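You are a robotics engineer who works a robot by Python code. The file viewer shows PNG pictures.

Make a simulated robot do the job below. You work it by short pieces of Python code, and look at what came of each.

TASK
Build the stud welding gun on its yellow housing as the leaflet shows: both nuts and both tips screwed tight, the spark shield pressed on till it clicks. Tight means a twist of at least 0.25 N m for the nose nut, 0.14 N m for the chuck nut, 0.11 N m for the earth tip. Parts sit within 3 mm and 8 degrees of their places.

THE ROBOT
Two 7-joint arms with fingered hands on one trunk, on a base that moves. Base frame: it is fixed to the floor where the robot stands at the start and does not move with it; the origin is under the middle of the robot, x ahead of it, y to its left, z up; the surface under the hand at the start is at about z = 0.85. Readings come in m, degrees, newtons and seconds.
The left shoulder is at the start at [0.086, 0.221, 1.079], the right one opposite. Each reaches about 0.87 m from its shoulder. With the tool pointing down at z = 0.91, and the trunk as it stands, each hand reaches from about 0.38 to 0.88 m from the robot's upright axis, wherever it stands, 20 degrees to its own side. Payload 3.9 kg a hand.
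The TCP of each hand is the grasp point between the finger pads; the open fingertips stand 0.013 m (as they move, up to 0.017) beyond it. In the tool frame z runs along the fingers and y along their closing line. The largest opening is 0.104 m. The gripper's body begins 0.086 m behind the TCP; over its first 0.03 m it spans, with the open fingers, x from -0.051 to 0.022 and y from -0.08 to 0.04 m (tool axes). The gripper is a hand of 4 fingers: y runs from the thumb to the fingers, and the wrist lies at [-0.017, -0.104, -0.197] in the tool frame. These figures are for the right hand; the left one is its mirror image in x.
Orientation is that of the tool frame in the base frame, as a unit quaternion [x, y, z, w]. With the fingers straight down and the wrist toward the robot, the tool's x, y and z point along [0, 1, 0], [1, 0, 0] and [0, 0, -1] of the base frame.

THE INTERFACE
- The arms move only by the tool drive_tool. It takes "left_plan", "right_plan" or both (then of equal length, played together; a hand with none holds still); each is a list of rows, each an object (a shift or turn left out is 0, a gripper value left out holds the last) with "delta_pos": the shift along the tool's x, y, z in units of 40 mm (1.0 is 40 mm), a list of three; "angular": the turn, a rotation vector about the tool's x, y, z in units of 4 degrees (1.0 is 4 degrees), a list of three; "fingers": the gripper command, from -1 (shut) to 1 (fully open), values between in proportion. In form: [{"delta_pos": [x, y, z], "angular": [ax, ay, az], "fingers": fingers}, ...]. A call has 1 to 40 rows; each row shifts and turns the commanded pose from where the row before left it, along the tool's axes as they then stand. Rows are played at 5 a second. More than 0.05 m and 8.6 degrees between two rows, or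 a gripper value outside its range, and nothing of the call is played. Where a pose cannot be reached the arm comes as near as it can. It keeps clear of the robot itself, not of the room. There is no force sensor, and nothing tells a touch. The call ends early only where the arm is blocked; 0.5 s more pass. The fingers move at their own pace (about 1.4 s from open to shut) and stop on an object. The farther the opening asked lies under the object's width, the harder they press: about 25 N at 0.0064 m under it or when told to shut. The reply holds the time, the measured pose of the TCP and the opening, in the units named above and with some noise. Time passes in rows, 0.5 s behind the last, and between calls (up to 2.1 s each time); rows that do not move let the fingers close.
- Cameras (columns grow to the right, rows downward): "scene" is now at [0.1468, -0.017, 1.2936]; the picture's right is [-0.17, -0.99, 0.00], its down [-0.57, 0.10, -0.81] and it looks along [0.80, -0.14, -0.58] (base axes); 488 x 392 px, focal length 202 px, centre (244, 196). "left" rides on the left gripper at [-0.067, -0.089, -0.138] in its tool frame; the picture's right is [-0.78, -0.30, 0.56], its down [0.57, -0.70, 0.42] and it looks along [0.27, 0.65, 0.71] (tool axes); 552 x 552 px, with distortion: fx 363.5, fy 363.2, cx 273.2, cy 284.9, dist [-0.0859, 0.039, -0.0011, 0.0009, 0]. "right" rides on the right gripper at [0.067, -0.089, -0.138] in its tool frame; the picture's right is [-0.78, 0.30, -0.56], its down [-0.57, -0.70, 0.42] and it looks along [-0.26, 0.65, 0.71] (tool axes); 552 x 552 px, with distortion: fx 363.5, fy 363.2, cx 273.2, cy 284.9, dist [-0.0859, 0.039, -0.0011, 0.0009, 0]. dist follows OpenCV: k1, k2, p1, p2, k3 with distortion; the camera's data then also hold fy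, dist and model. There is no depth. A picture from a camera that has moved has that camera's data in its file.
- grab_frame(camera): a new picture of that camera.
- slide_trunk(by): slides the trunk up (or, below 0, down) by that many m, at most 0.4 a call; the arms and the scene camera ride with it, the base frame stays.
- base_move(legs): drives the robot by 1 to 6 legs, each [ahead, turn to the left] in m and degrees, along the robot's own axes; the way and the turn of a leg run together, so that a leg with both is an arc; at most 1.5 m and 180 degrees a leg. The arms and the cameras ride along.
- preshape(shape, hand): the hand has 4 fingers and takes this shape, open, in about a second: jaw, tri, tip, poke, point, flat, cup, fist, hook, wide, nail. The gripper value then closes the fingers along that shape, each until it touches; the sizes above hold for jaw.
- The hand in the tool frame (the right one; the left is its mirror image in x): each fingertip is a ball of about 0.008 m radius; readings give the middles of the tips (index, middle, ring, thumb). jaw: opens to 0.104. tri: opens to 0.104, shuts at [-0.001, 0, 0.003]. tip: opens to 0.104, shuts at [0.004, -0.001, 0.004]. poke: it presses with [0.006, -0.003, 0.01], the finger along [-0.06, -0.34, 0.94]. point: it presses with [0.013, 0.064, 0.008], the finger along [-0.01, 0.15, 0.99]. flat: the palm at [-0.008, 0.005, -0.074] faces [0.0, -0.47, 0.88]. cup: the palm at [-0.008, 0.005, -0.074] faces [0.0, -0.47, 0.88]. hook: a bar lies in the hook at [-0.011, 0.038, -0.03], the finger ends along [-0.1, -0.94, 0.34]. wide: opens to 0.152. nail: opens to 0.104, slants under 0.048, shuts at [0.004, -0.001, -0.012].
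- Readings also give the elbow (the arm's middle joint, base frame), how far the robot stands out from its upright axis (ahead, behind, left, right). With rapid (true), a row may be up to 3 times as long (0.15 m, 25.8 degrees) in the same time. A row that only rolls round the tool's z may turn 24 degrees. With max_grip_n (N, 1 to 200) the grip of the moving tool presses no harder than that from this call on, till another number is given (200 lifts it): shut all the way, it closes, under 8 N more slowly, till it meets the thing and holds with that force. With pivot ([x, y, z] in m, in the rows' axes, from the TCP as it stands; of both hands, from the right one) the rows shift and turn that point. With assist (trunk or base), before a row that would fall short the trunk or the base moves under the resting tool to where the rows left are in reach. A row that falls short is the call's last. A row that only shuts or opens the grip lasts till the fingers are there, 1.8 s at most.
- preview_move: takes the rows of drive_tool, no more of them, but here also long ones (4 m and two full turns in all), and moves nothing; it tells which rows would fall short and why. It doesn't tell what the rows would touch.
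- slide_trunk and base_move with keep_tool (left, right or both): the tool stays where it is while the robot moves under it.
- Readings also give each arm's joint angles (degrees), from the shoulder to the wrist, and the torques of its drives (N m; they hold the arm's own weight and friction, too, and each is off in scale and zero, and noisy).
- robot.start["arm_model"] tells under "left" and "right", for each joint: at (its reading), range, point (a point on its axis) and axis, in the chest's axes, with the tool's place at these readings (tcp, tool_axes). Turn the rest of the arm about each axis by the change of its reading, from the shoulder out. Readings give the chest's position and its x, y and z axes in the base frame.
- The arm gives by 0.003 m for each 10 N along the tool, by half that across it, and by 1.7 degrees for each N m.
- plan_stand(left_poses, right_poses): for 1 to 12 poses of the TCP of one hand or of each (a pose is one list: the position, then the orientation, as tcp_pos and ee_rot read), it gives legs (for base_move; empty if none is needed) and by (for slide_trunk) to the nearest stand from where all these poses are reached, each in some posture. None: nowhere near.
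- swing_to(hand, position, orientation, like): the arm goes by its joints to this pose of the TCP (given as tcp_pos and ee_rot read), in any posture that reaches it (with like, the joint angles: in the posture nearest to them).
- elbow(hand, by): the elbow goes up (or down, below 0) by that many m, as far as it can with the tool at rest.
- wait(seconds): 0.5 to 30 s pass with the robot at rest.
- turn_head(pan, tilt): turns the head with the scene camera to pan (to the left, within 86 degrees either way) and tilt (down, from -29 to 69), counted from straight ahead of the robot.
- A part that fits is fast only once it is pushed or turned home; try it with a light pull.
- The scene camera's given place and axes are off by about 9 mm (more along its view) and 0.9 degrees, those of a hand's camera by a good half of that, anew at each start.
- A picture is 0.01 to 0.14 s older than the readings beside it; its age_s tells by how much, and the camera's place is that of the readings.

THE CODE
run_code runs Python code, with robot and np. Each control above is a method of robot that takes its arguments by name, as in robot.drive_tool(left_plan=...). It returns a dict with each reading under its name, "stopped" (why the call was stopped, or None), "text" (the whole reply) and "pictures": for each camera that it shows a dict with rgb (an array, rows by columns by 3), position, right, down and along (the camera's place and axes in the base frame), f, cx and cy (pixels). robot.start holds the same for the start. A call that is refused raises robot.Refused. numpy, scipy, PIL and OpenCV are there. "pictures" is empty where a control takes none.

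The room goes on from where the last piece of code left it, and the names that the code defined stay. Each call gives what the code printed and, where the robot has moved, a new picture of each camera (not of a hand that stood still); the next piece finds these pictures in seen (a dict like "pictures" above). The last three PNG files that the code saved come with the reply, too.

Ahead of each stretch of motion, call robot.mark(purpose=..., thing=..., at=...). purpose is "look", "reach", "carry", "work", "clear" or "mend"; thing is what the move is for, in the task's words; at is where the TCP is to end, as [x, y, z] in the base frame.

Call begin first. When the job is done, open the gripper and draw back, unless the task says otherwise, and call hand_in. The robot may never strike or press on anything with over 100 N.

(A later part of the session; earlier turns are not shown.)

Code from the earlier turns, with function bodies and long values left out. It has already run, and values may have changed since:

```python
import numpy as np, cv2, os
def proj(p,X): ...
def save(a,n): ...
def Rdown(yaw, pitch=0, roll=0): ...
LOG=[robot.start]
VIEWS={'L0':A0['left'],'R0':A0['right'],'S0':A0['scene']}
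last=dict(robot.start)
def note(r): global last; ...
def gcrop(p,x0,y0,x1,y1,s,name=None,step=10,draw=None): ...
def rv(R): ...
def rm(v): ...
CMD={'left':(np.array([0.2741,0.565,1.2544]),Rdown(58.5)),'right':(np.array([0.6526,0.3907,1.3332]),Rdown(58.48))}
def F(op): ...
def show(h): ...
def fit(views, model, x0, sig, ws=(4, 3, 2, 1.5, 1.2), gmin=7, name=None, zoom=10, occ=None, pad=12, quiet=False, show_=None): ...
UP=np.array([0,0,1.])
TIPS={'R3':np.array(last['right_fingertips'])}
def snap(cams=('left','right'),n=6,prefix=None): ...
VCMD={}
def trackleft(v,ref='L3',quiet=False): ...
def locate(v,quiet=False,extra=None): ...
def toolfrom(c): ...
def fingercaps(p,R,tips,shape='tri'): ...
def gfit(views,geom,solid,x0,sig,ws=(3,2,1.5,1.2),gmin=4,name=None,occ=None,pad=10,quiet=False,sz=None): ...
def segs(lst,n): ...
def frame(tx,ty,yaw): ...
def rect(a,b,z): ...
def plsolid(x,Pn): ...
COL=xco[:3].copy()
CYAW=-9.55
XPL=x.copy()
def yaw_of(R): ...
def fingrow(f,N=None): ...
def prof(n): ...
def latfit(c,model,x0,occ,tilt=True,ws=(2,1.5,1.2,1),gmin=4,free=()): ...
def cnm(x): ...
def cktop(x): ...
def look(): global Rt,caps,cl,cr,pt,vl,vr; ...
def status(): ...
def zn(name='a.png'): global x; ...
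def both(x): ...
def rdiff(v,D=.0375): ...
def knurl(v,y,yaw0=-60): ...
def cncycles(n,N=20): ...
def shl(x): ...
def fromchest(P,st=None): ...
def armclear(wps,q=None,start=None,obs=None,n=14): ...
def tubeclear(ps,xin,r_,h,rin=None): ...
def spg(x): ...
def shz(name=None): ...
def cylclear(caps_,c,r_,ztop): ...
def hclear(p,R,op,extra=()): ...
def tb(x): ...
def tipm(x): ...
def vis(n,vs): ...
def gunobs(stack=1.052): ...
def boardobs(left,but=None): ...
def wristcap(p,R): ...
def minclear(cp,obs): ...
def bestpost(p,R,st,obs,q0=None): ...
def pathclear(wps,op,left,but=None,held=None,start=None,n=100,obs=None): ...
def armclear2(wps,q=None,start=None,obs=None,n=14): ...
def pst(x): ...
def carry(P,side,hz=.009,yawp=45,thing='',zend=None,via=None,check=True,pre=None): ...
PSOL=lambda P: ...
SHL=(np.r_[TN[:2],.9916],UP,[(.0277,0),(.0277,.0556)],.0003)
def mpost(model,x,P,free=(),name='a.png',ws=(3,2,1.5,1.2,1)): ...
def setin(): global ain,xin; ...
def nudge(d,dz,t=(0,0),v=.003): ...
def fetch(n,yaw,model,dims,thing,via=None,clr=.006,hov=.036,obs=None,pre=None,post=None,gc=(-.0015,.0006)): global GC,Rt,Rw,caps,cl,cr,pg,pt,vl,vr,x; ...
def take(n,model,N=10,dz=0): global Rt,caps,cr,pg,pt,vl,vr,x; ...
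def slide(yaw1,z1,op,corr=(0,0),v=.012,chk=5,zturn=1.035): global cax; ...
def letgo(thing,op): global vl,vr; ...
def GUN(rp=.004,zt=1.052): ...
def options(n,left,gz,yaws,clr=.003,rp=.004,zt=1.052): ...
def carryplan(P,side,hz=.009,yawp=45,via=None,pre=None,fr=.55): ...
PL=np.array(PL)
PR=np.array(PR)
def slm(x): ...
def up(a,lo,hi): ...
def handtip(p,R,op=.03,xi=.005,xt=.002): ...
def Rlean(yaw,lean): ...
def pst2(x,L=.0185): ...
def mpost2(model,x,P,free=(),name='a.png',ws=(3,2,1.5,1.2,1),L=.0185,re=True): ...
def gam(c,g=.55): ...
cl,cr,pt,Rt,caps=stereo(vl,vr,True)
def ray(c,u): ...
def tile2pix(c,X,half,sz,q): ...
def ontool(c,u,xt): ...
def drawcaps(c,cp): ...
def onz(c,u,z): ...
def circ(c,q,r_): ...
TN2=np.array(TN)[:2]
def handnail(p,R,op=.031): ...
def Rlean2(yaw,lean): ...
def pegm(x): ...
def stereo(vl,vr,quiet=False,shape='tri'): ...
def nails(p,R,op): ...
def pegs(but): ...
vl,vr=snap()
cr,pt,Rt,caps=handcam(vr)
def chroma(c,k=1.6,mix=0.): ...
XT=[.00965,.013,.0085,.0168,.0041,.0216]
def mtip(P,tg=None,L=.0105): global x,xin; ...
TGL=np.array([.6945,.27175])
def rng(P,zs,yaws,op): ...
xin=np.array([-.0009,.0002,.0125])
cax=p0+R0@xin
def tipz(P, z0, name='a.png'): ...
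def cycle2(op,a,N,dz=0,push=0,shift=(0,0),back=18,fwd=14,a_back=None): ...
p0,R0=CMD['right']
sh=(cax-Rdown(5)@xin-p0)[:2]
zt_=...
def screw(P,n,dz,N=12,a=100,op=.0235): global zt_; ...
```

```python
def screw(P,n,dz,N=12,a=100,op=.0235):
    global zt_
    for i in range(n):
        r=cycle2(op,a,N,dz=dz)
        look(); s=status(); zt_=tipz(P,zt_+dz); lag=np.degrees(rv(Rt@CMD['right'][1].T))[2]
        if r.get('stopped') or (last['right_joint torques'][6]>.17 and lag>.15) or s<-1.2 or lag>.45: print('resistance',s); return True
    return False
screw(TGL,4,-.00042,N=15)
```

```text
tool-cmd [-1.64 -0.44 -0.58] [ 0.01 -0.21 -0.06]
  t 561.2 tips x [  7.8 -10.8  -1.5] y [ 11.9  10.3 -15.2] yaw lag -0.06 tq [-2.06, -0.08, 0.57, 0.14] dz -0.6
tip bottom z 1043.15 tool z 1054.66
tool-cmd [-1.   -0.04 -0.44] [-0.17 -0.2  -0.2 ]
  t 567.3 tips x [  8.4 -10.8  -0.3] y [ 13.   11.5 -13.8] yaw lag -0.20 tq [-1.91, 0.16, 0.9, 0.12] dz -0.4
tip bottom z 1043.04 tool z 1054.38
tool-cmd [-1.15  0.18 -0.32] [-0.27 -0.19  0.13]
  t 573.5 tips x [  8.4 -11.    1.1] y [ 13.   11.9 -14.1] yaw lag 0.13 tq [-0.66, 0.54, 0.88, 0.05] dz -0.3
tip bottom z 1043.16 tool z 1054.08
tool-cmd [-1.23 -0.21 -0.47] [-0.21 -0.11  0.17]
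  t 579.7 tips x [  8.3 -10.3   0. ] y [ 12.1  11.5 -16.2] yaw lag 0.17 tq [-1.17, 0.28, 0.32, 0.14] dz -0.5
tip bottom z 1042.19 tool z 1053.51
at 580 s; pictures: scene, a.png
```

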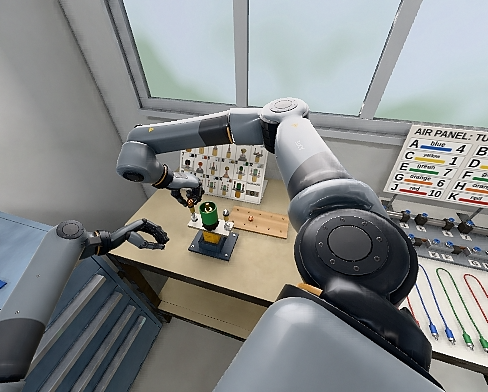

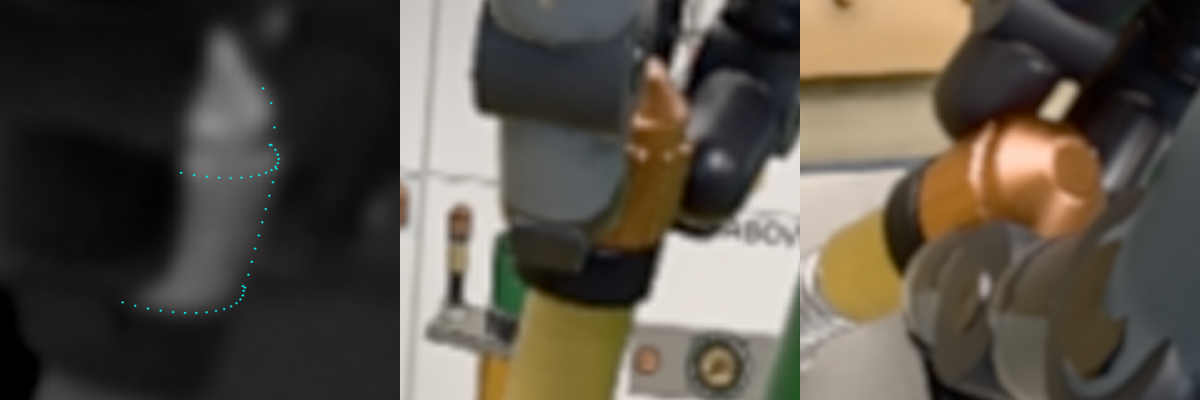

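```python
def ringz(P,z0,c=None):
    c=c or cl
    m=lambda x:(x[:3],UP,[(x[5],0),(x[5],.004,0)],[])
    a,l,im=latfit(c,m,np.r_[P[:2],z0,0,0,.0102],([SHL],caps),ws=(2,1.5,1.2,1),tilt=False); return a[2]
zr_=ringz(TGL,1.033); print(zr_)
def screw(P,n,dz,N=12,a=100,op=.0235):
    global zt_,zr_
    for i in range(n):
        r=cycle2(op,a,N,dz=dz)
        look(); s=status(); zt_=tipz(P,zt_+dz); zr_=ringz(P,zr_+dz/2); print('     ring z %.2f'%(zr_*1e3)); lag=np.degrees(rv(Rt@CMD['right'][1].T))[2]
        if r.get('stopped') or (last['right_joint torques'][6]>.19 and lag>.2) or s<-1.2 or lag>.45: print('resistance',s); return True
    return False
screw(TGL,3,-.00035,N=22)
```

```text
1.0333640812322489
tool-cmd [-2.72  2.4   2.56] [-0.05 -0.37 -0.03]
  t 585.6 tips x [  8.3 -10.7   4.8] y [12.9 -8.6 -5. ] yaw lag -0.03 tq [-1.17, 0.31, 1.08, -0.05] dz 2.6
tip bottom z 1042.86 tool z 1056.19
     ring z 1034.66
tool-cmd [1.41 2.51 5.25] [ 0.23 -0.83 -0.06]
  t 591.7 tips x [  6.8 -11.2   1.2] y [ 0.5 10.5 -3.1] yaw lag -0.06 tq [0.74, 2.22, 1.57, -0.29] dz 5.2
tip bottom z 1042.33 tool z 1058.53
     ring z 1034.84
tool-cmd [-1.92  3.95  5.9 ] [ 0.37 -0.93  0.37]
  t 597.5 tips x [  7.8 -11.2  -0.1] y [10.9 -6.8 -5.1] yaw lag 0.37 tq [-1.26, 0.76, 1.49, -0.05] dz 5.9
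tip bottom z 1042.75 tool z 1058.83
     ring z 1034.19
at 598 s; pictures: scene, right, a.png
```

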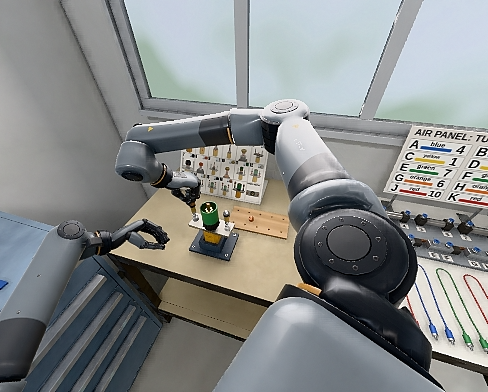

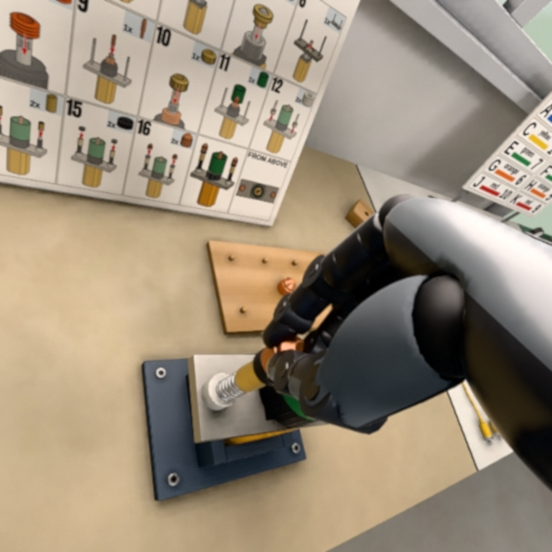

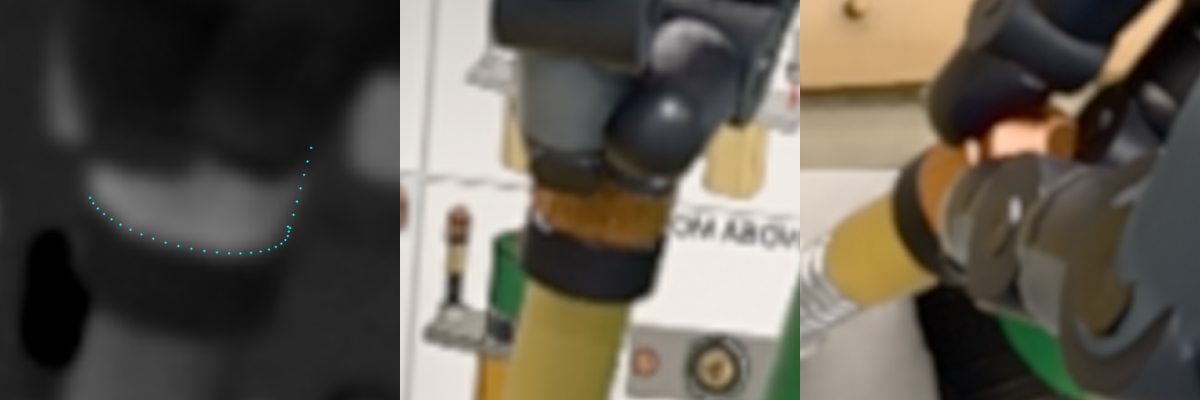

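```python
for l in LOG[-4:]: print(l['time'],np.round(np.array(l['right_fingertips'])[[0,1,3]]*1e3,1).tolist(),l['right_opening'],l['right_joint torques'])
p0,R0=CMD['right']
robot.mark(purpose='mend',thing='earth tip',at=p0.tolist())
fingrow(F(.0245),N=14); show('right')
look(); status(); zt_=tipz(TGL,1.0420); zr_=ringz(TGL,1.033); print(zr_)
save(gcrop(VIEWS[vl],250,60,500,310,3),'b.png')
```

```text
579.7 [[8.3, 12.1, 4.8], [-10.3, 11.5, 4.0], [0.0, -16.2, 2.0]] 0.0119 [17.06, 6.62, 8.89, -1.17, 0.28, 0.32, 0.14]
585.6 [[8.3, 12.9, 5.0], [-10.7, -8.6, -4.9], [4.8, -5.0, 0.7]] 0.001 [13.09, 6.28, 6.09, -1.17, 0.31, 1.08, -0.05]
591.7 [[6.8, 0.5, 0.0], [-11.2, 10.5, 4.0], [1.2, -3.1, -0.3]] 0.0052 [10.6, 3.64, 4.55, 0.74, 2.22, 1.57, -0.29]
597.5 [[7.8, 10.9, 5.2], [-11.2, -6.8, -3.2], [-0.1, -5.1, 0.2]] 0.0002 [10.47, 6.49, 3.51, -1.26, 0.76, 1.49, -0.05]
right t 600.0 tcp [0.6949 0.2745 1.0523] off mm [-1.2  1.8 -0.6] rot [-0.17 -0.19 -0.08] open 0.0251 q [76.7, 67.9, -79.5, 86.7, -109.7, 107.2, -44.3] trunk 1.2963
   tips [[9.8, 19.7, 4.1], [-10.9, 21.2, 3.7], [-29.9, -7.4, -54.5], [-0.2, -21.6, 3.5]] tq [15.91, 5.86, 8.17, -0.93, 0.25, 0.38, 0.05]
tool-cmd [-0.84  0.66 -1.33] [-0.23 -0.36  0.01]
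  t 600.0 tips x [  9.8 -10.9  -0.2] y [ 19.7  21.2 -21.6] yaw lag 0.01 tq [-0.93, 0.25, 0.38, 0.05] dz -1.3
tip bottom z 1043.41 tool z 1051.60
1.0347629201605058
at 600 s; pictures: scene, right, a.png, b.png
```

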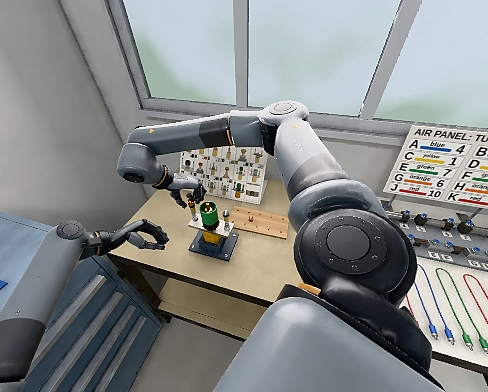

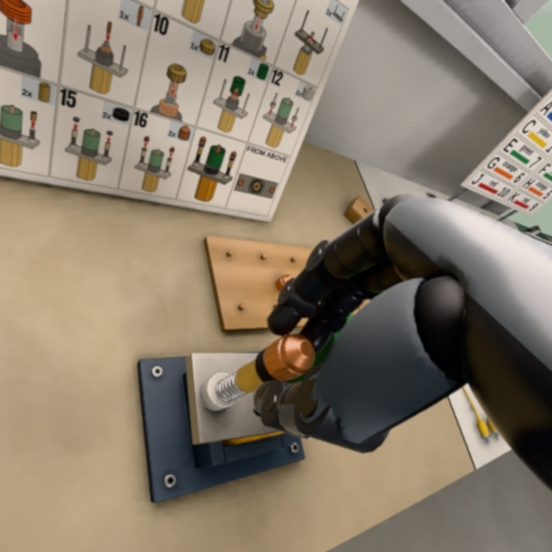

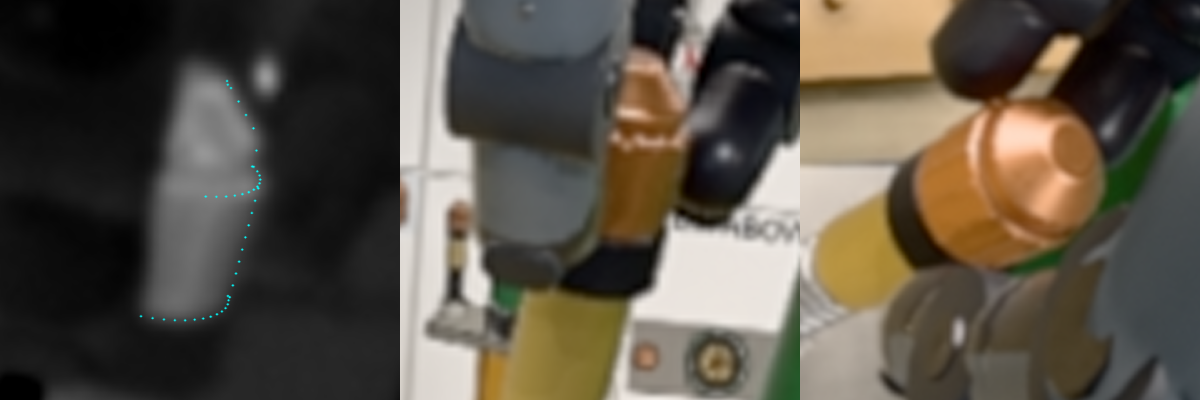

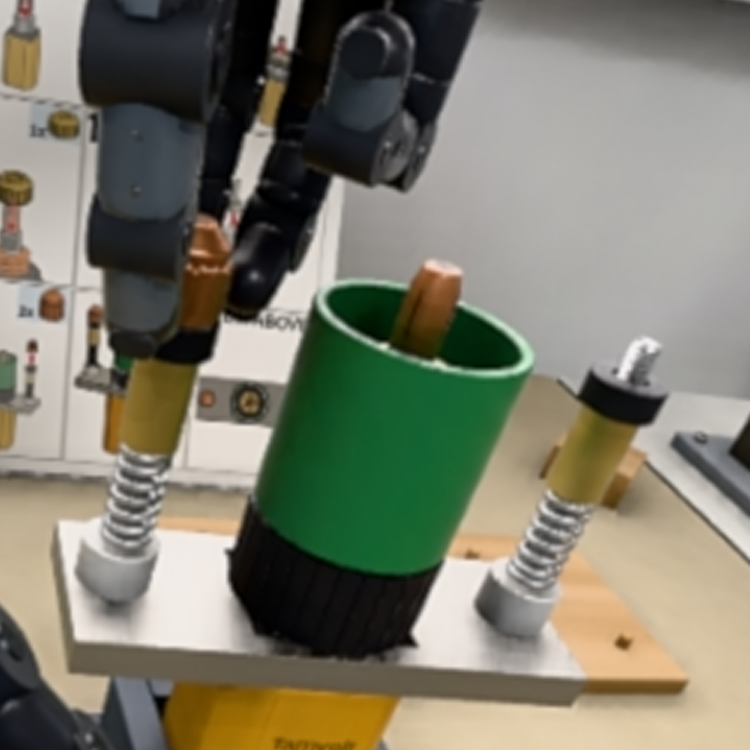

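```python
import types
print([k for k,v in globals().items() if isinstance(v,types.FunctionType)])
vl,vr=snap(n=16); cl,cr,pt,Rt,caps=stereo(vl,vr,False)
slv=lambda x:(x[:3],UP,[(x[5],0),(x[5],.022,0)],[])
a=fit([cl,cr],slv,np.r_[PL[:2]+[.002,0],1.008,0,0,.0079],[.003,.003,.002,0,0,0],occ=[([SHL],caps)]*2,gmin=4,name='a.png')
b=fit([cl,cr],tipm,np.r_[PL[:2]+[.002,0],1.042,0,0,XT],[.003,.003,.002,0,0]+[0]*6,occ=[([SHL],caps)]*2,gmin=4,name='b.png')
save(gcrop(cr,120,330,330,520,5),'c.png')
```

```text
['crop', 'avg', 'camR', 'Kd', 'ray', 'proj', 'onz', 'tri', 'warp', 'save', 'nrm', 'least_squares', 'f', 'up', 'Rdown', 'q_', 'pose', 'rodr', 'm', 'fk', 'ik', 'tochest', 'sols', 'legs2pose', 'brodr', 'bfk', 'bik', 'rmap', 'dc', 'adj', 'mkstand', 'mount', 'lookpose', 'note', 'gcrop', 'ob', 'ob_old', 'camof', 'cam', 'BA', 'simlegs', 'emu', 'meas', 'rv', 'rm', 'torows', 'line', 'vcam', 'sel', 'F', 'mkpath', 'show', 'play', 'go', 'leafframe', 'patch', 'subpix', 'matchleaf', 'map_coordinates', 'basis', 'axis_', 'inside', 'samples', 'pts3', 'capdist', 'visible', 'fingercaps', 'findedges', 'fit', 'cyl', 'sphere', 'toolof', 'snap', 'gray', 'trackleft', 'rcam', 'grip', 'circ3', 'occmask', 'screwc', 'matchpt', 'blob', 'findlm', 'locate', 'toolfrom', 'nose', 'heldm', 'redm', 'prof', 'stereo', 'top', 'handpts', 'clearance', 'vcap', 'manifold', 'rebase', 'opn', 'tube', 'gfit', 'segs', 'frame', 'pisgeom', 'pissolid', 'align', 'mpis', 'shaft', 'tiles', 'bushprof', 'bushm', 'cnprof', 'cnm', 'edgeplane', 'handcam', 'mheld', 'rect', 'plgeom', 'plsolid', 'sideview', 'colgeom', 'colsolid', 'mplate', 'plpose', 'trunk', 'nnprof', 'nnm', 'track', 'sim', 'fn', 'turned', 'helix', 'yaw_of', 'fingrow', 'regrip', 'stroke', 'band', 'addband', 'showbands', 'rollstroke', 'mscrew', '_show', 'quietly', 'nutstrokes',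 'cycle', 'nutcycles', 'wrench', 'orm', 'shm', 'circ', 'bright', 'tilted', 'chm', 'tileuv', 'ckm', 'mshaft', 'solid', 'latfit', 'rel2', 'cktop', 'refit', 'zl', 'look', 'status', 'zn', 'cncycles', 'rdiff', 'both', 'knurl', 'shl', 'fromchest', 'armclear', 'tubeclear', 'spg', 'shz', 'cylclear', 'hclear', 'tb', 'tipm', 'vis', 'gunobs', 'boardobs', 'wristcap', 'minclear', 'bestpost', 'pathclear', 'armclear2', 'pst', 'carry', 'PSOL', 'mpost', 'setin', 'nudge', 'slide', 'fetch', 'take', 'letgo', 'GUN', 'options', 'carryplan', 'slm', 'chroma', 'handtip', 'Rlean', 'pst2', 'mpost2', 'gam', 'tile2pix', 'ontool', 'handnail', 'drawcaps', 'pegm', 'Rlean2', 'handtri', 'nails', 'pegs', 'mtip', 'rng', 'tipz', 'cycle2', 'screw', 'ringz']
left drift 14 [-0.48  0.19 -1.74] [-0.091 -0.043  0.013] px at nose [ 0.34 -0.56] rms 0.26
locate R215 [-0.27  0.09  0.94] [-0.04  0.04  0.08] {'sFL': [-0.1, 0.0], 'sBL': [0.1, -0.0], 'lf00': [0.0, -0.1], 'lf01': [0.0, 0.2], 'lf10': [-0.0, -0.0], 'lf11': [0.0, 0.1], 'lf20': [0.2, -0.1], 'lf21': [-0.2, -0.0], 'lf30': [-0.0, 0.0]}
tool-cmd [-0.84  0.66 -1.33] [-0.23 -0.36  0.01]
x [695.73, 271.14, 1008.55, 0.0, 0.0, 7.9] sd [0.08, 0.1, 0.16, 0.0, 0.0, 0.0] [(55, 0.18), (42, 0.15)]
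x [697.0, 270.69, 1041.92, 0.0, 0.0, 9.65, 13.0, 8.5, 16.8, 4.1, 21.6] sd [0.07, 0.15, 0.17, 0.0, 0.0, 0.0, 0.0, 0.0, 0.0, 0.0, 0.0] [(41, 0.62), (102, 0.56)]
at 600 s; pictures: a.png, b.png, c.png
```

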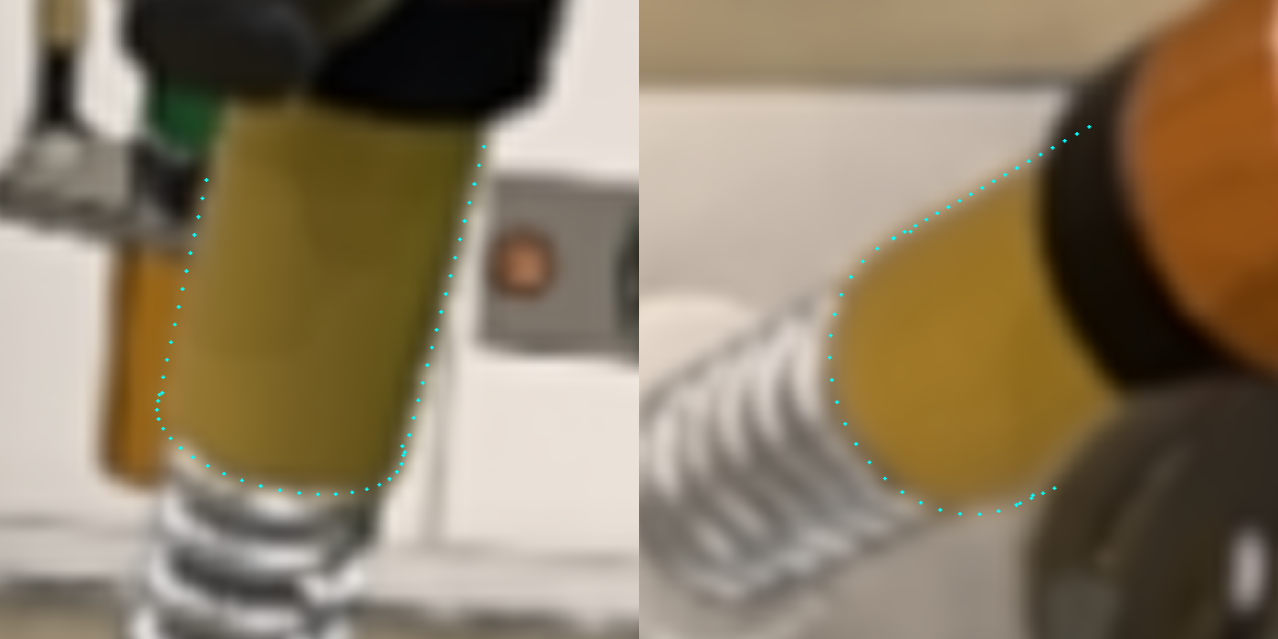

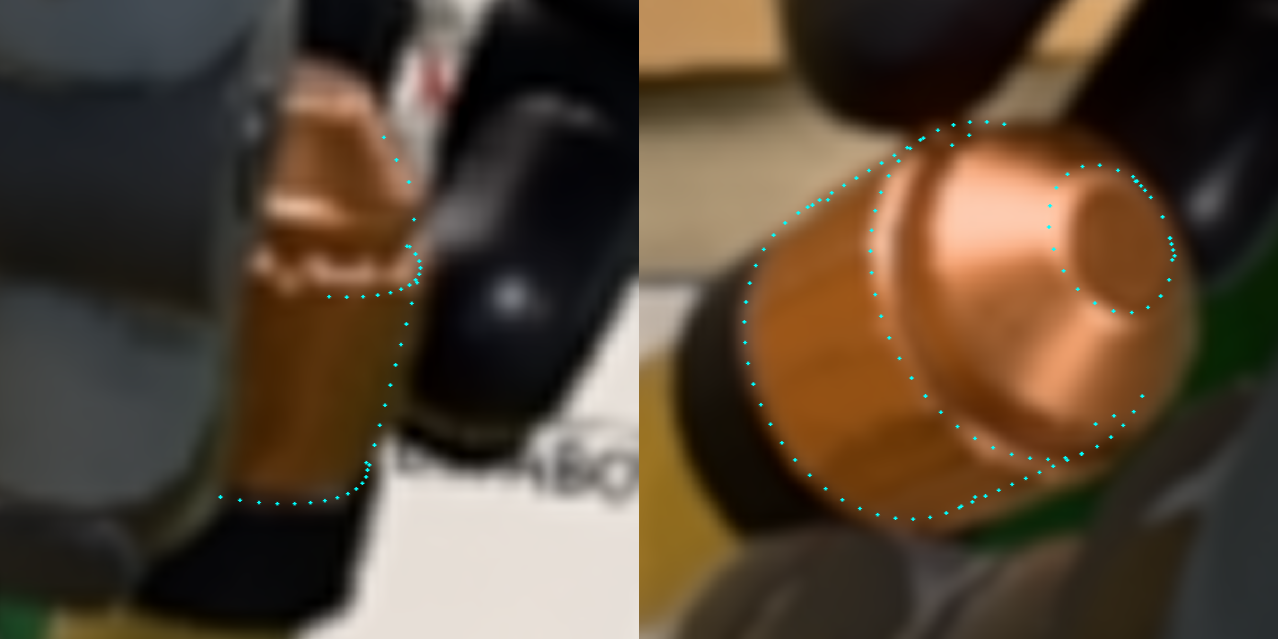

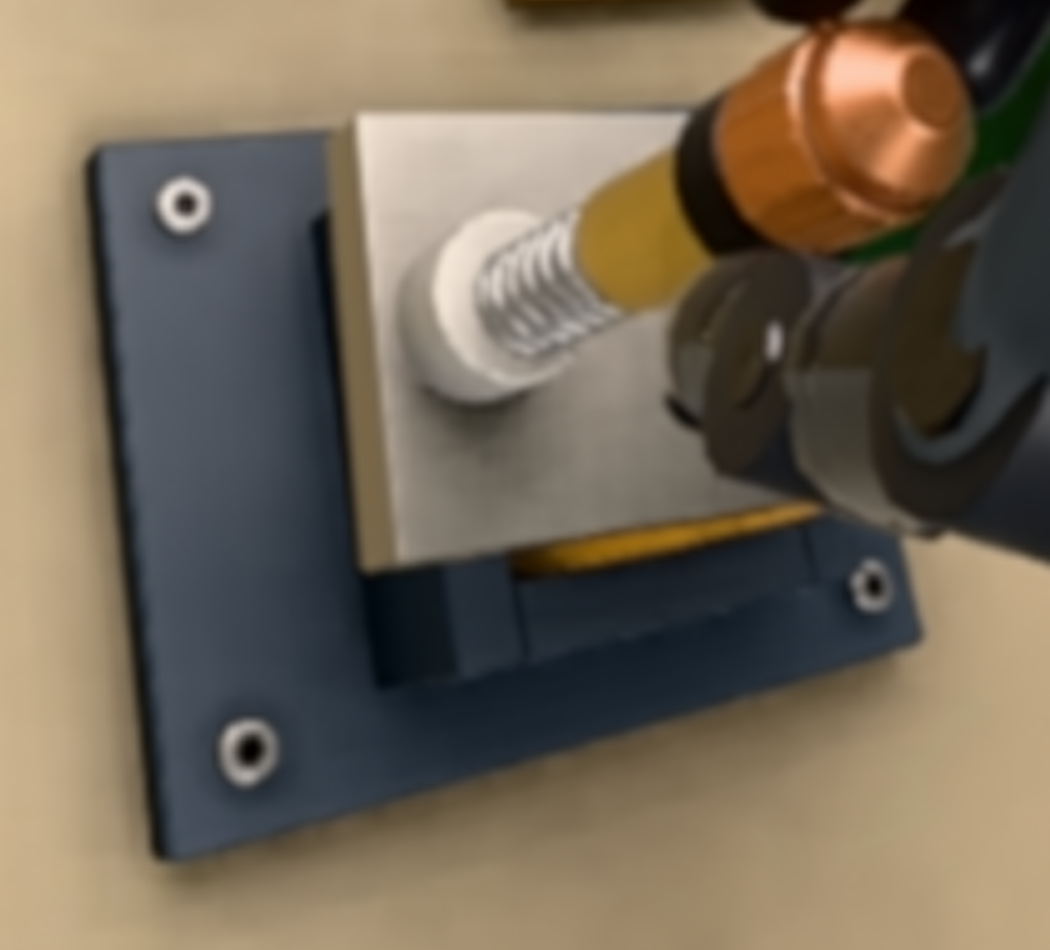

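```python
ks=[k for k in VIEWS if k[0]=='L']; print(ks[-32:])
old=[v for v in VCMD if abs(yaw_of(VCMD[v][1])+102)<1][0].replace('R','L'); print(old)
A=VIEWS[old]; B=VIEWS[vl]
ia=gcrop(A,250,200,480,400,4); ib=gcrop(B,250,200,480,400,4)
save(np.hstack([ia,ib]),'a.png')
ga=ia.astype(float).mean(2); gb=ib.astype(float).mean(2)
save(np.dstack([ga,gb,gb]).astype(np.uint8),'b.png')
```

```text
['L184', 'L185', 'L186', 'L187', 'L188', 'L189', 'L190', 'L191', 'L192', 'L193', 'L194', 'L195', 'L196', 'L197', 'L198', 'L199', 'L200', 'L201', 'L202', 'L203', 'L204', 'L205', 'L206', 'L207', 'L208', 'L209', 'L210', 'L211', 'L212', 'L213', 'L214', 'L215']
L194
at 600 s; pictures: a.png, b.png
```

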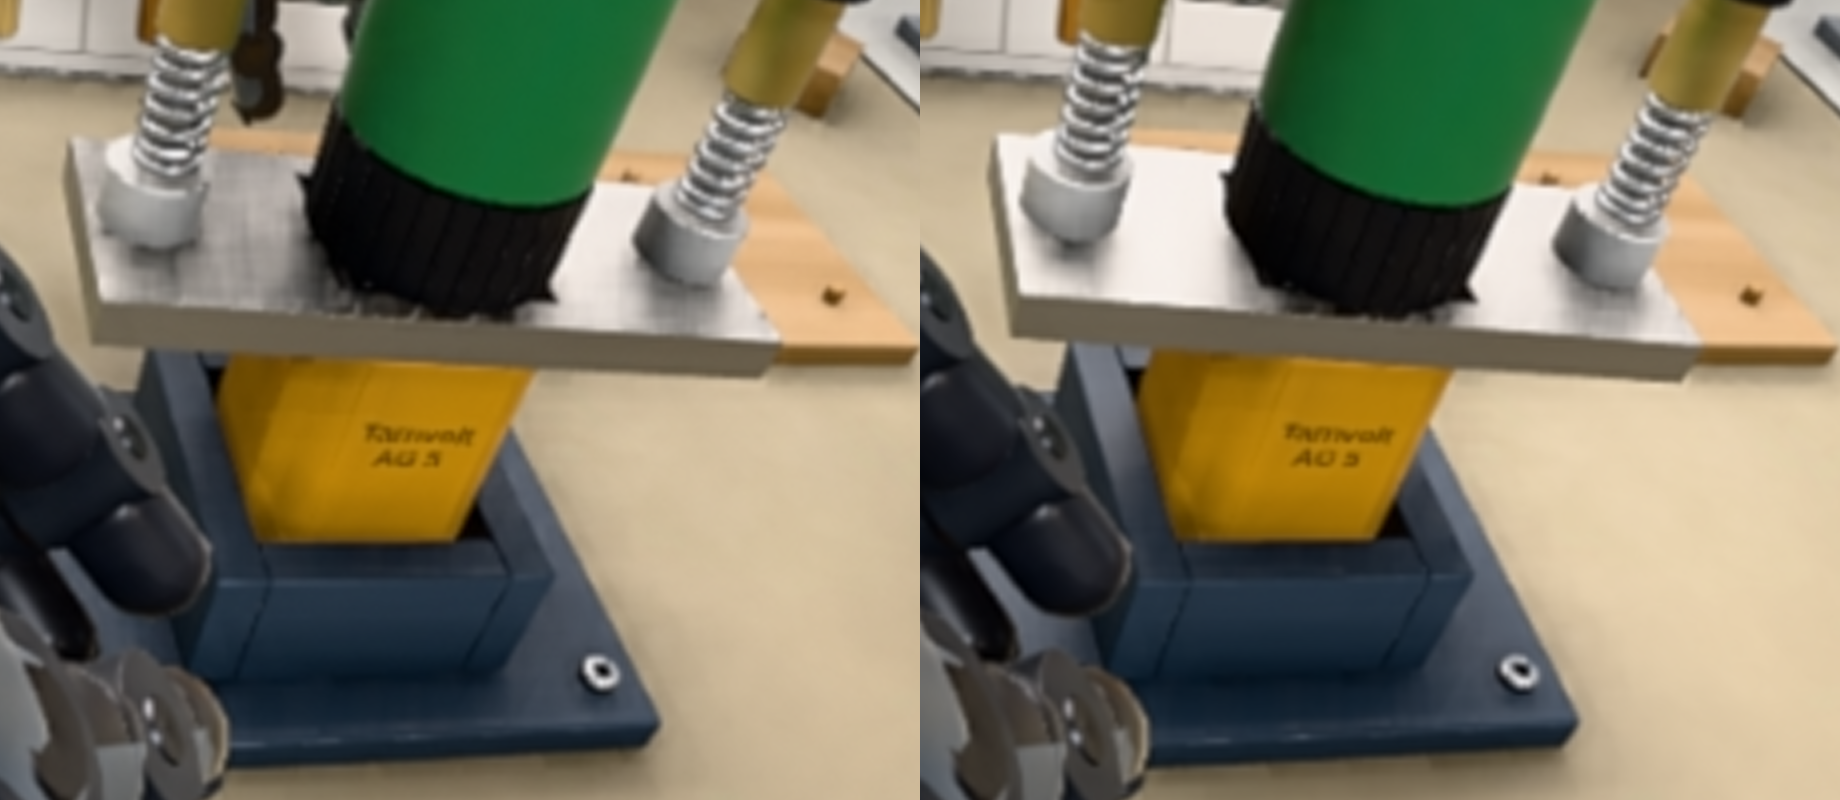

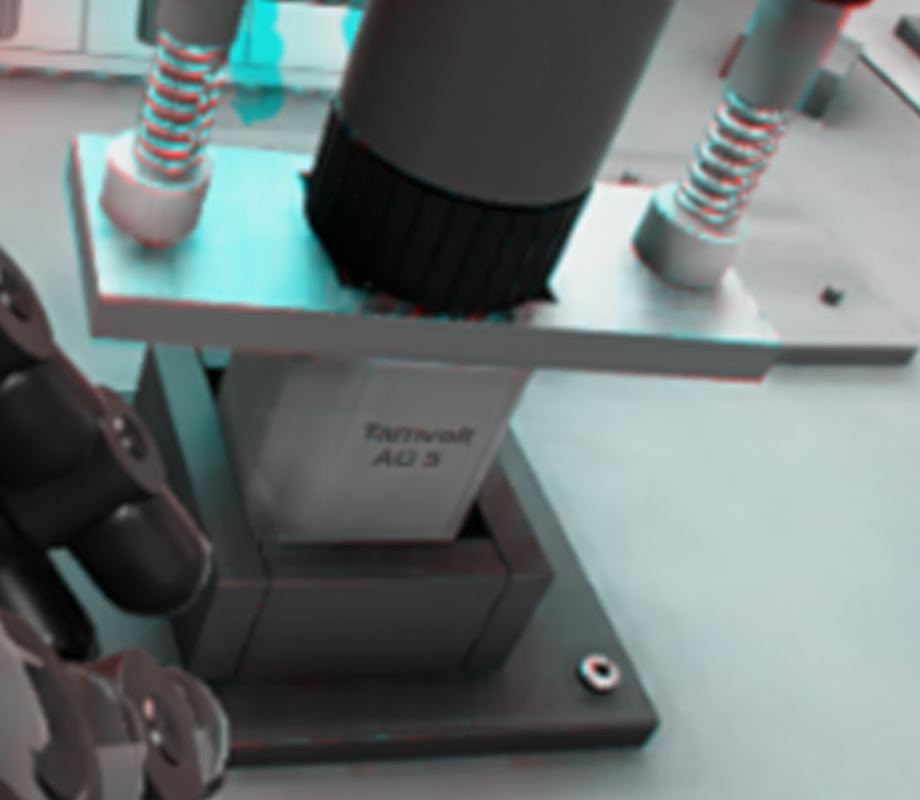

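```python
print(XPL, np.degrees(CYAW), COL)
def unroll(c,r_,z0,z1,a0=90,a1=215,ctr=TN2):
    th=np.radians(np.arange(a0,a1,.1)); zs=np.arange(z1,z0,-.0002)
    X=np.stack([np.broadcast_to(ctr[0]+r_*np.cos(th),(len(zs),len(th))),np.broadcast_to(ctr[1]+r_*np.sin(th),(len(zs),len(th))),np.broadcast_to(zs[:,None],(len(zs),len(th)))],-1)
    uv=proj(c,X.reshape(-1,3)).reshape(len(zs),len(th),2).astype(np.float32)
    return cv2.remap(c['rgbf'].astype(np.float32),uv[...,0],uv[...,1],cv2.INTER_CUBIC)
rows=[]
for v in ('L190','L194','L205','L209','L210','L211','L215'):
    c=trackleft(v,quiet=True); u=unroll(c,.0262,.966,.983).mean(2); u=u-cv2.GaussianBlur(u,(0,0),40); rows.append(np.clip(128+u*14,0,255).astype(np.uint8)); rows.append(np.full((4,u.shape[1]),255,np.uint8))
save(np.dstack([np.vstack(rows)]*3),'a.png')
```

```text
[ 6.82700195e-01  2.10733996e-01  9.62764193e-01 -9.55905155e-04  1.67406632e-03 -1.64924867e-01  2.88976989e-02  7.58961507e-02  1.05000000e-02  2.10426452e-02  2.49655382e-02  6.21721110e-02  3.82304148e-03
  8.91740629e-02] -547.1746943499362 [0.68269487 0.2104743  0.96221136]
at 600 s; pictures: a.png
```

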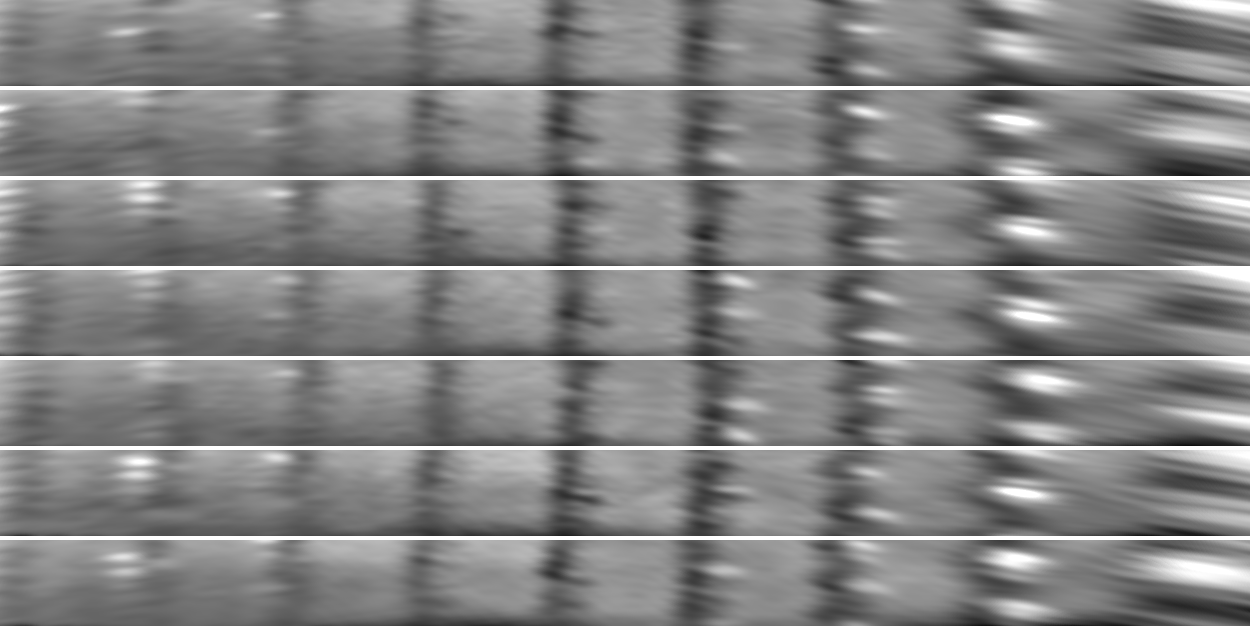

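```python
def plg2(x,o):
    c=x[:3]; R=frame(*x[3:6]); a,b,t=x[6:9]; L_=[];N=[]
    for z in (0,-t):
        V=rect(a,b,z); L_+=[(c+R@V[i],c+R@V[i+1]) for i in range(4)]; N+=[60,25,60,25]
    return segs(L_,N)
def plfit(vl,vr=None,name='a.png',x0=None):
    cs=[trackleft(vl,quiet=True)]; cp=[]
    if vr:
        c=locate(vr,quiet=True); p,R=toolfrom(c); cp=fingercaps(p,R,TIPS[vr],'tri'); cs.append(c)
    x0=np.array(XPL if x0 is None else x0); 
    st=[(np.r_[P[:2],.9628],UP,[(.0115,0),(.0115,.014),(.008,.0141),(.008,.07),(.0105,.0701),(.0105,.1)],.0005) for P in (PL,PR)]+[(np.r_[TN2,.9628],UP,[(.029,0),(.029,.0846)],.0005)]
    y=gfit(cs,plg2,plsolid,x0,[.001,.001,.0007,.004,.004,.05]+[0]*8,ws=(3,2,1.5,1.2),occ=[(st,cp)]*len(cs),name=name,quiet=True)
    R=frame(*y[3:6]); print(vl,'centre',np.round(y[:3]*1e3,2),'tilt/yaw',np.round(np.degrees(y[3:6]),2),'posts',np.round((y[:3]+R@[0,y[11],y[13]])*1e3,2),np.round((y[:3]+R@[0,-y[11],y[13]])*1e3,2)); return y
x0=np.array(XPL); x0[5]=np.radians(-12)
for k in (190,200,205,209,210,211,212,213,214,215):
    y=plfit('L%d'%k,'R%d'%k if k>=200 else None,x0=x0)
```

```text
L190 centre [682.59 210.98 962.99] tilt/yaw [ -0.02  -0.12 -11.7 ] posts [ 695.17  271.69 1052.29] [ 669.96  149.93 1052.04]
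L200 centre [682.77 210.87 962.88] tilt/yaw [ -0.11  -0.24 -11.38] posts [ 694.86  271.45 1052.33] [ 670.33  149.55 1051.77]
L205 centre [682.68 211.   962.8 ] tilt/yaw [ -0.1   -0.21 -10.59] posts [ 693.94  271.79 1052.22] [ 671.1   149.56 1051.73]
L209 centre [682.7  210.52 962.86] tilt/yaw [ -0.11  -0.27 -11.69] posts [ 695.14  270.98 1052.34] [ 669.93  149.22 1051.72]
L210 centre [682.43 210.84 962.84] tilt/yaw [ -0.1   -0.21 -10.67] posts [ 693.79  271.61 1052.26] [ 670.77  149.42 1051.77]
L211 centre [682.71 210.5  962.99] tilt/yaw [ -0.02  -0.14 -12.95] posts [ 696.62  270.88 1052.31] [ 668.75  149.7  1052.01]
L212 centre [680.5  210.46 962.6 ] tilt/yaw [-1.00e-02 -3.00e-01 -1.13e+01] posts [ 692.66  270.97 1052.09] [ 668.29  149.03 1051.45]
L213 centre [682.62 210.25 962.95] tilt/yaw [ -0.09  -0.28 -12.91] posts [ 696.37  270.41 1052.44] [ 668.6  149.2 1051.8]
L214 centre [682.57 210.52 963.41] tilt/yaw [  0.02  -0.23 -12.99] posts [ 696.58  270.75 1052.82] [ 668.63  149.59 1052.35]
L215 centre [682.57 210.53 963.41] tilt/yaw [  0.02  -0.23 -12.99] posts [ 696.57  270.75 1052.82] [ 668.62  149.59 1052.35]
at 600 s; pictures: a.png
```

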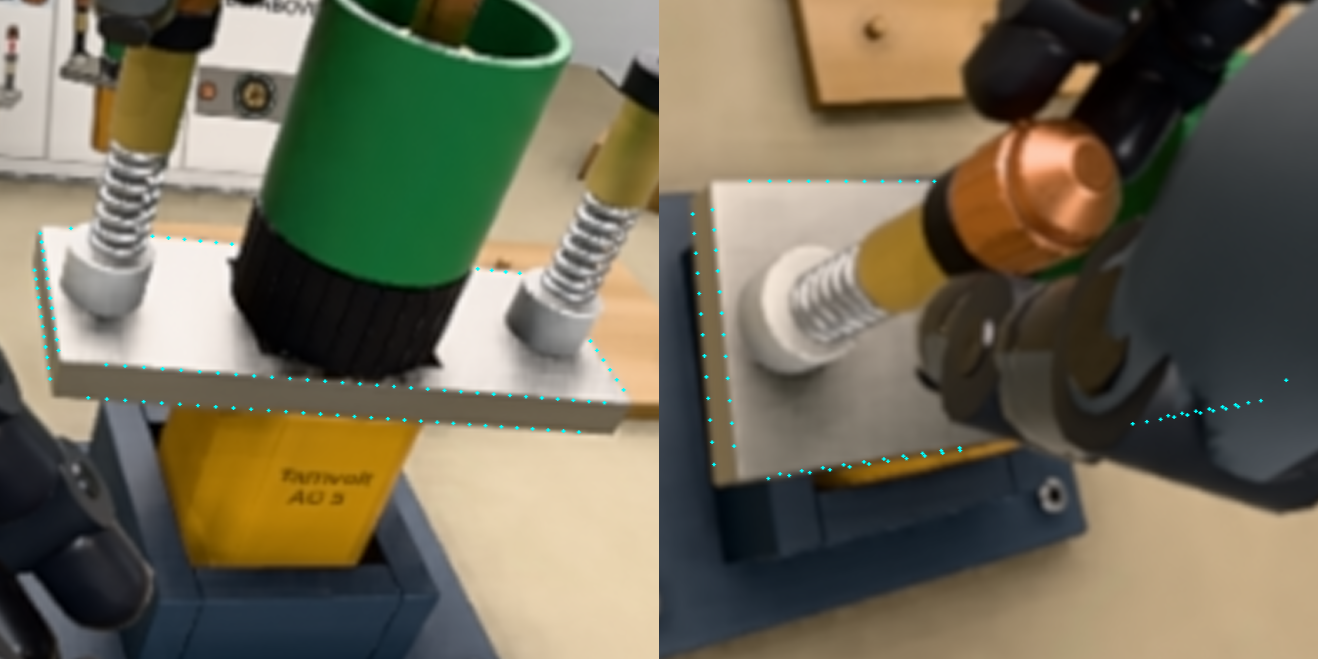

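```python
PLn=np.array([.6966,.27075])
robot.mark(purpose='work',thing='earth tip',at=[.6975,.2716,1.053])
def rollto(yaw1,p1,N):
    p,R=CMD['right']; ab=yaw1-yaw_of(R); n=int(np.ceil(abs(ab)/18))+1; R1=R@rm([0,0,-np.radians(ab)])
    rows=[{'angular':[0,0,float(-ab*s/4)]} for s in np.diff(np.r_[0,prof(n)])]+[{'delta_pos':(R1.T@(p1-p)/.04).tolist()},{'fingers':-1}]
    r=note(robot.drive_tool(right_plan=rows,max_grip_n=N)); CMD['right']=(np.array(p1),R1); show('right'); return r
rollto(55,np.array([.6975,.2716,1.0532]),15)
def look2():
    global cl,cr,pt,Rt,caps,vl,vr
    vl,vr=snap(n=12); cl,cr,pt,Rt,caps=stereo(vl,vr,True)
def tipview(P,z=1.0422):
    y=fit([cl,cr],tipm,np.r_[P[:2],z,0,0,XT],[.002,.002,.001,0,0]+[0]*6,occ=[([SHL],caps)]*2,gmin=4,ws=(3,2,1.5,1.2),quiet=True)
    print('tip',np.round(y[:3]*1e3,2),'in tool',np.round(Rt.T@(y[:3]-pt)*1e3,2))
    u=proj(cl,np.r_[P[:2],1.05]); u2=np.array([292,362])
    im=np.hstack([gcrop(gam(cl,.8),u[0]-36,u[1]-36,u[0]+36,u[1]+36,500/72+1e-6)[:500,:500],gcrop(gam(cr,.8),u2[0]-48,u2[1]-48,u2[0]+48,u2[1]+48,500/96+1e-6)[:500,:500]])
    return y,im
look2(); status(); y,im0=tipview(PLn); save(im0,'a.png'); vA=vr; yA=y
```

```text
right t 603.4 tcp [0.6941 0.2711 1.0533] off mm [-3.4 -0.5  0.1] rot [-0.66  0.21 -0.02] open 0.0085 q [69.8, 98.5, -81.4, 109.1, -105.1, 42.2, -138.5] trunk 1.2969
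   tips [[7.5, 10.5, 3.7], [-11.1, 9.0, 2.3], [-29.7, -7.7, -58.9], [1.2, -9.4, 0.9]] tq [12.23, 6.55, 9.07, -2.97, -0.07, -1.01, 0.07]
tool-cmd [-1.96  0.67  1.4 ] [ 0.01 -0.33 -0.08]
  t 603.4 tips x [  7.5 -11.1   1.2] y [10.5  9.  -9.4] yaw lag -0.08 tq [-2.97, -0.07, -1.01, 0.07] dz 1.4
tip [ 698.51  271.09 1040.76] in tool [-3.04  0.69 13.86]
at 608 s; pictures: scene, right, a.png
```

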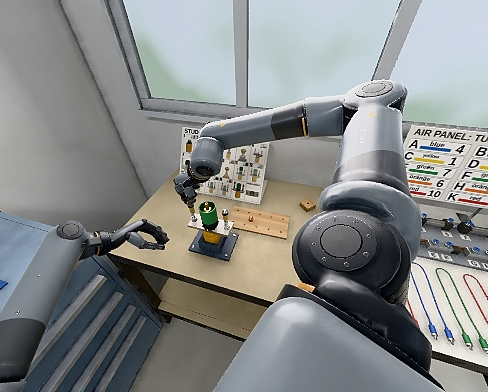

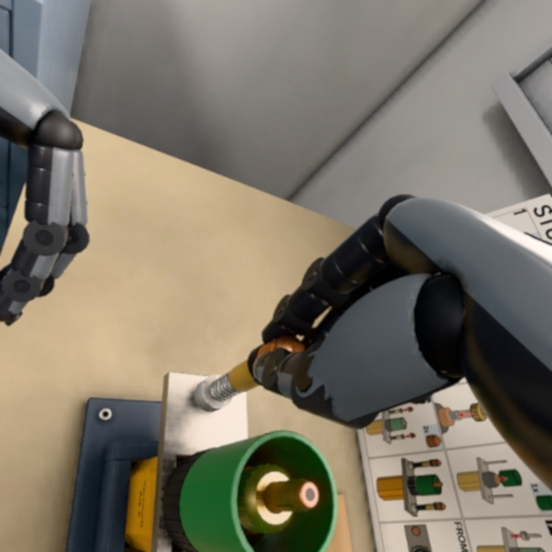

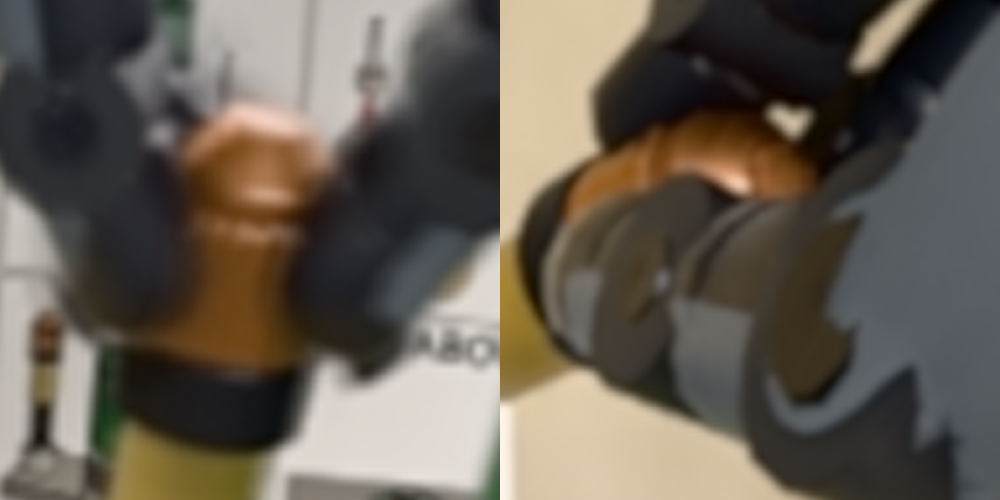

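```python
g=robot.grab_frame(camera='right'); print(g['text'][:1500]); print(g.keys())
look2(); y,im0=tipview(PLn); save(im0,'a.png')
save(gcrop(gam(cl,.7),260,60,400,200,7),'b.png')
```

```text
taken
dict_keys(['stopped', 'text', 'taken', 'pictures'])
tool-cmd [-1.94  0.66  1.42] [ 0.01 -0.34 -0.08]
tip [ 697.92  271.07 1040.67] in tool [-2.55  0.34 13.97]
at 608 s; pictures: a.png, b.png
```

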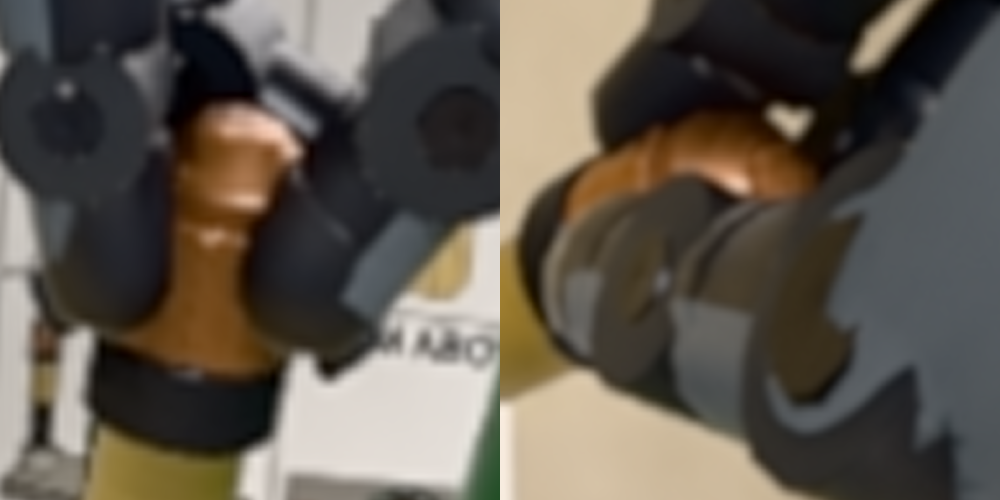

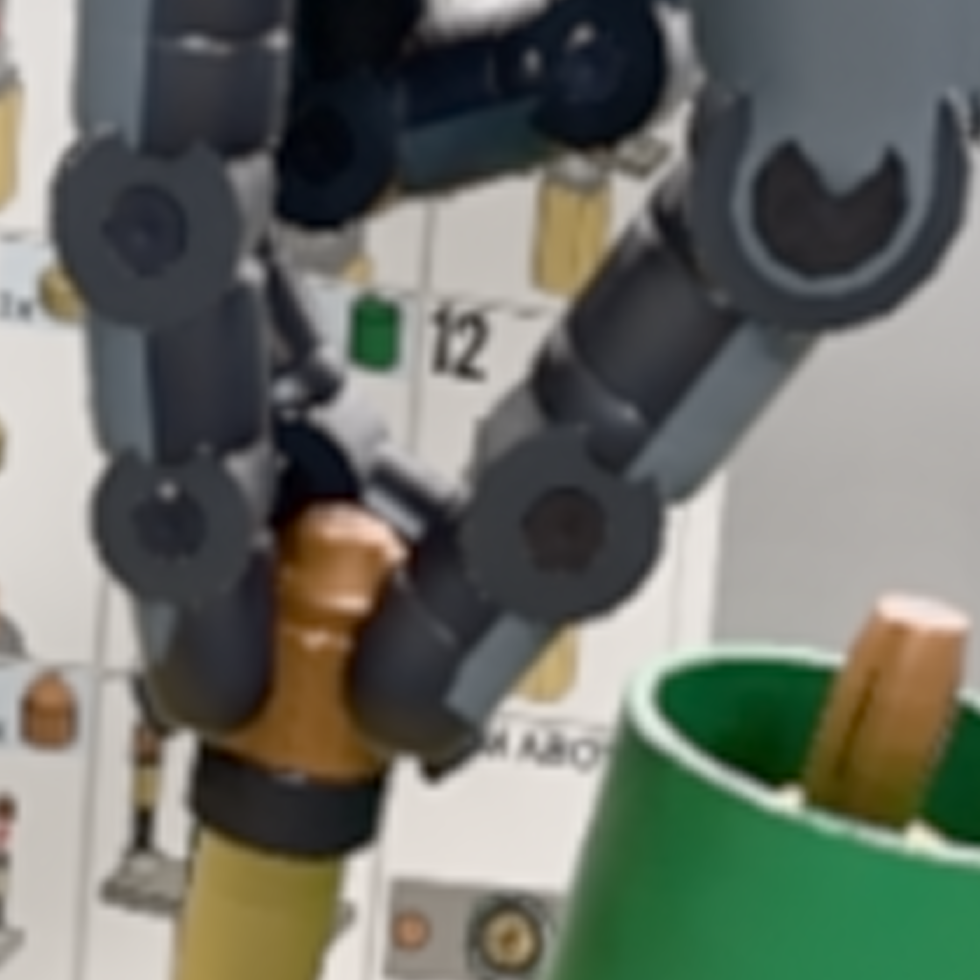

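```python
robot.mark(purpose='mend',thing='earth tip',at=CMD['right'][0].tolist())
fingrow(F(.0235),N=12); show('right')
look2(); status(); y=plfit(vl,vr,name='b.png',x0=x0); PLn=(y[:3]+frame(*y[3:6])@[0,y[11],y[13]])[:2]
yt,im0=tipview(PLn); save(im0,'a.png')
```

```text
right t 609.9 tcp [0.6945 0.2714 1.0548] off mm [-3.  -0.2  1.6] rot [-0.25 -0.04 -0.02] open 0.0245 q [69.8, 98.7, -81.3, 109.5, -106.0, 41.9, -137.8] trunk 1.298
   tips [[9.7, 20.2, 4.6], [-11.1, 18.9, 3.8], [-30.3, -7.1, -53.9], [-0.5, -20.8, 3.3]] tq [11.71, 6.48, 8.96, -1.58, 0.48, -0.46, 0.09]
tool-cmd [-1.91 -0.03  0.07] [-0.13 -0.22 -0.11]
  t 609.9 tips x [  9.7 -11.1  -0.5] y [ 20.2  18.9 -20.8] yaw lag -0.11 tq [-1.58, 0.48, -0.46, 0.09] dz 0.1
L218 centre [683.55 210.55 962.63] tilt/yaw [ 6.000e-02 -1.000e-02 -1.054e+01] posts [ 695.01  271.65 1051.8 ] [ 672.27  149.41 1051.8 ]
tip [ 694.25  272.05 1042.5 ] in tool [ 1.42 -0.38 10.76]
at 610 s; pictures: scene, right, b.png, a.png
```

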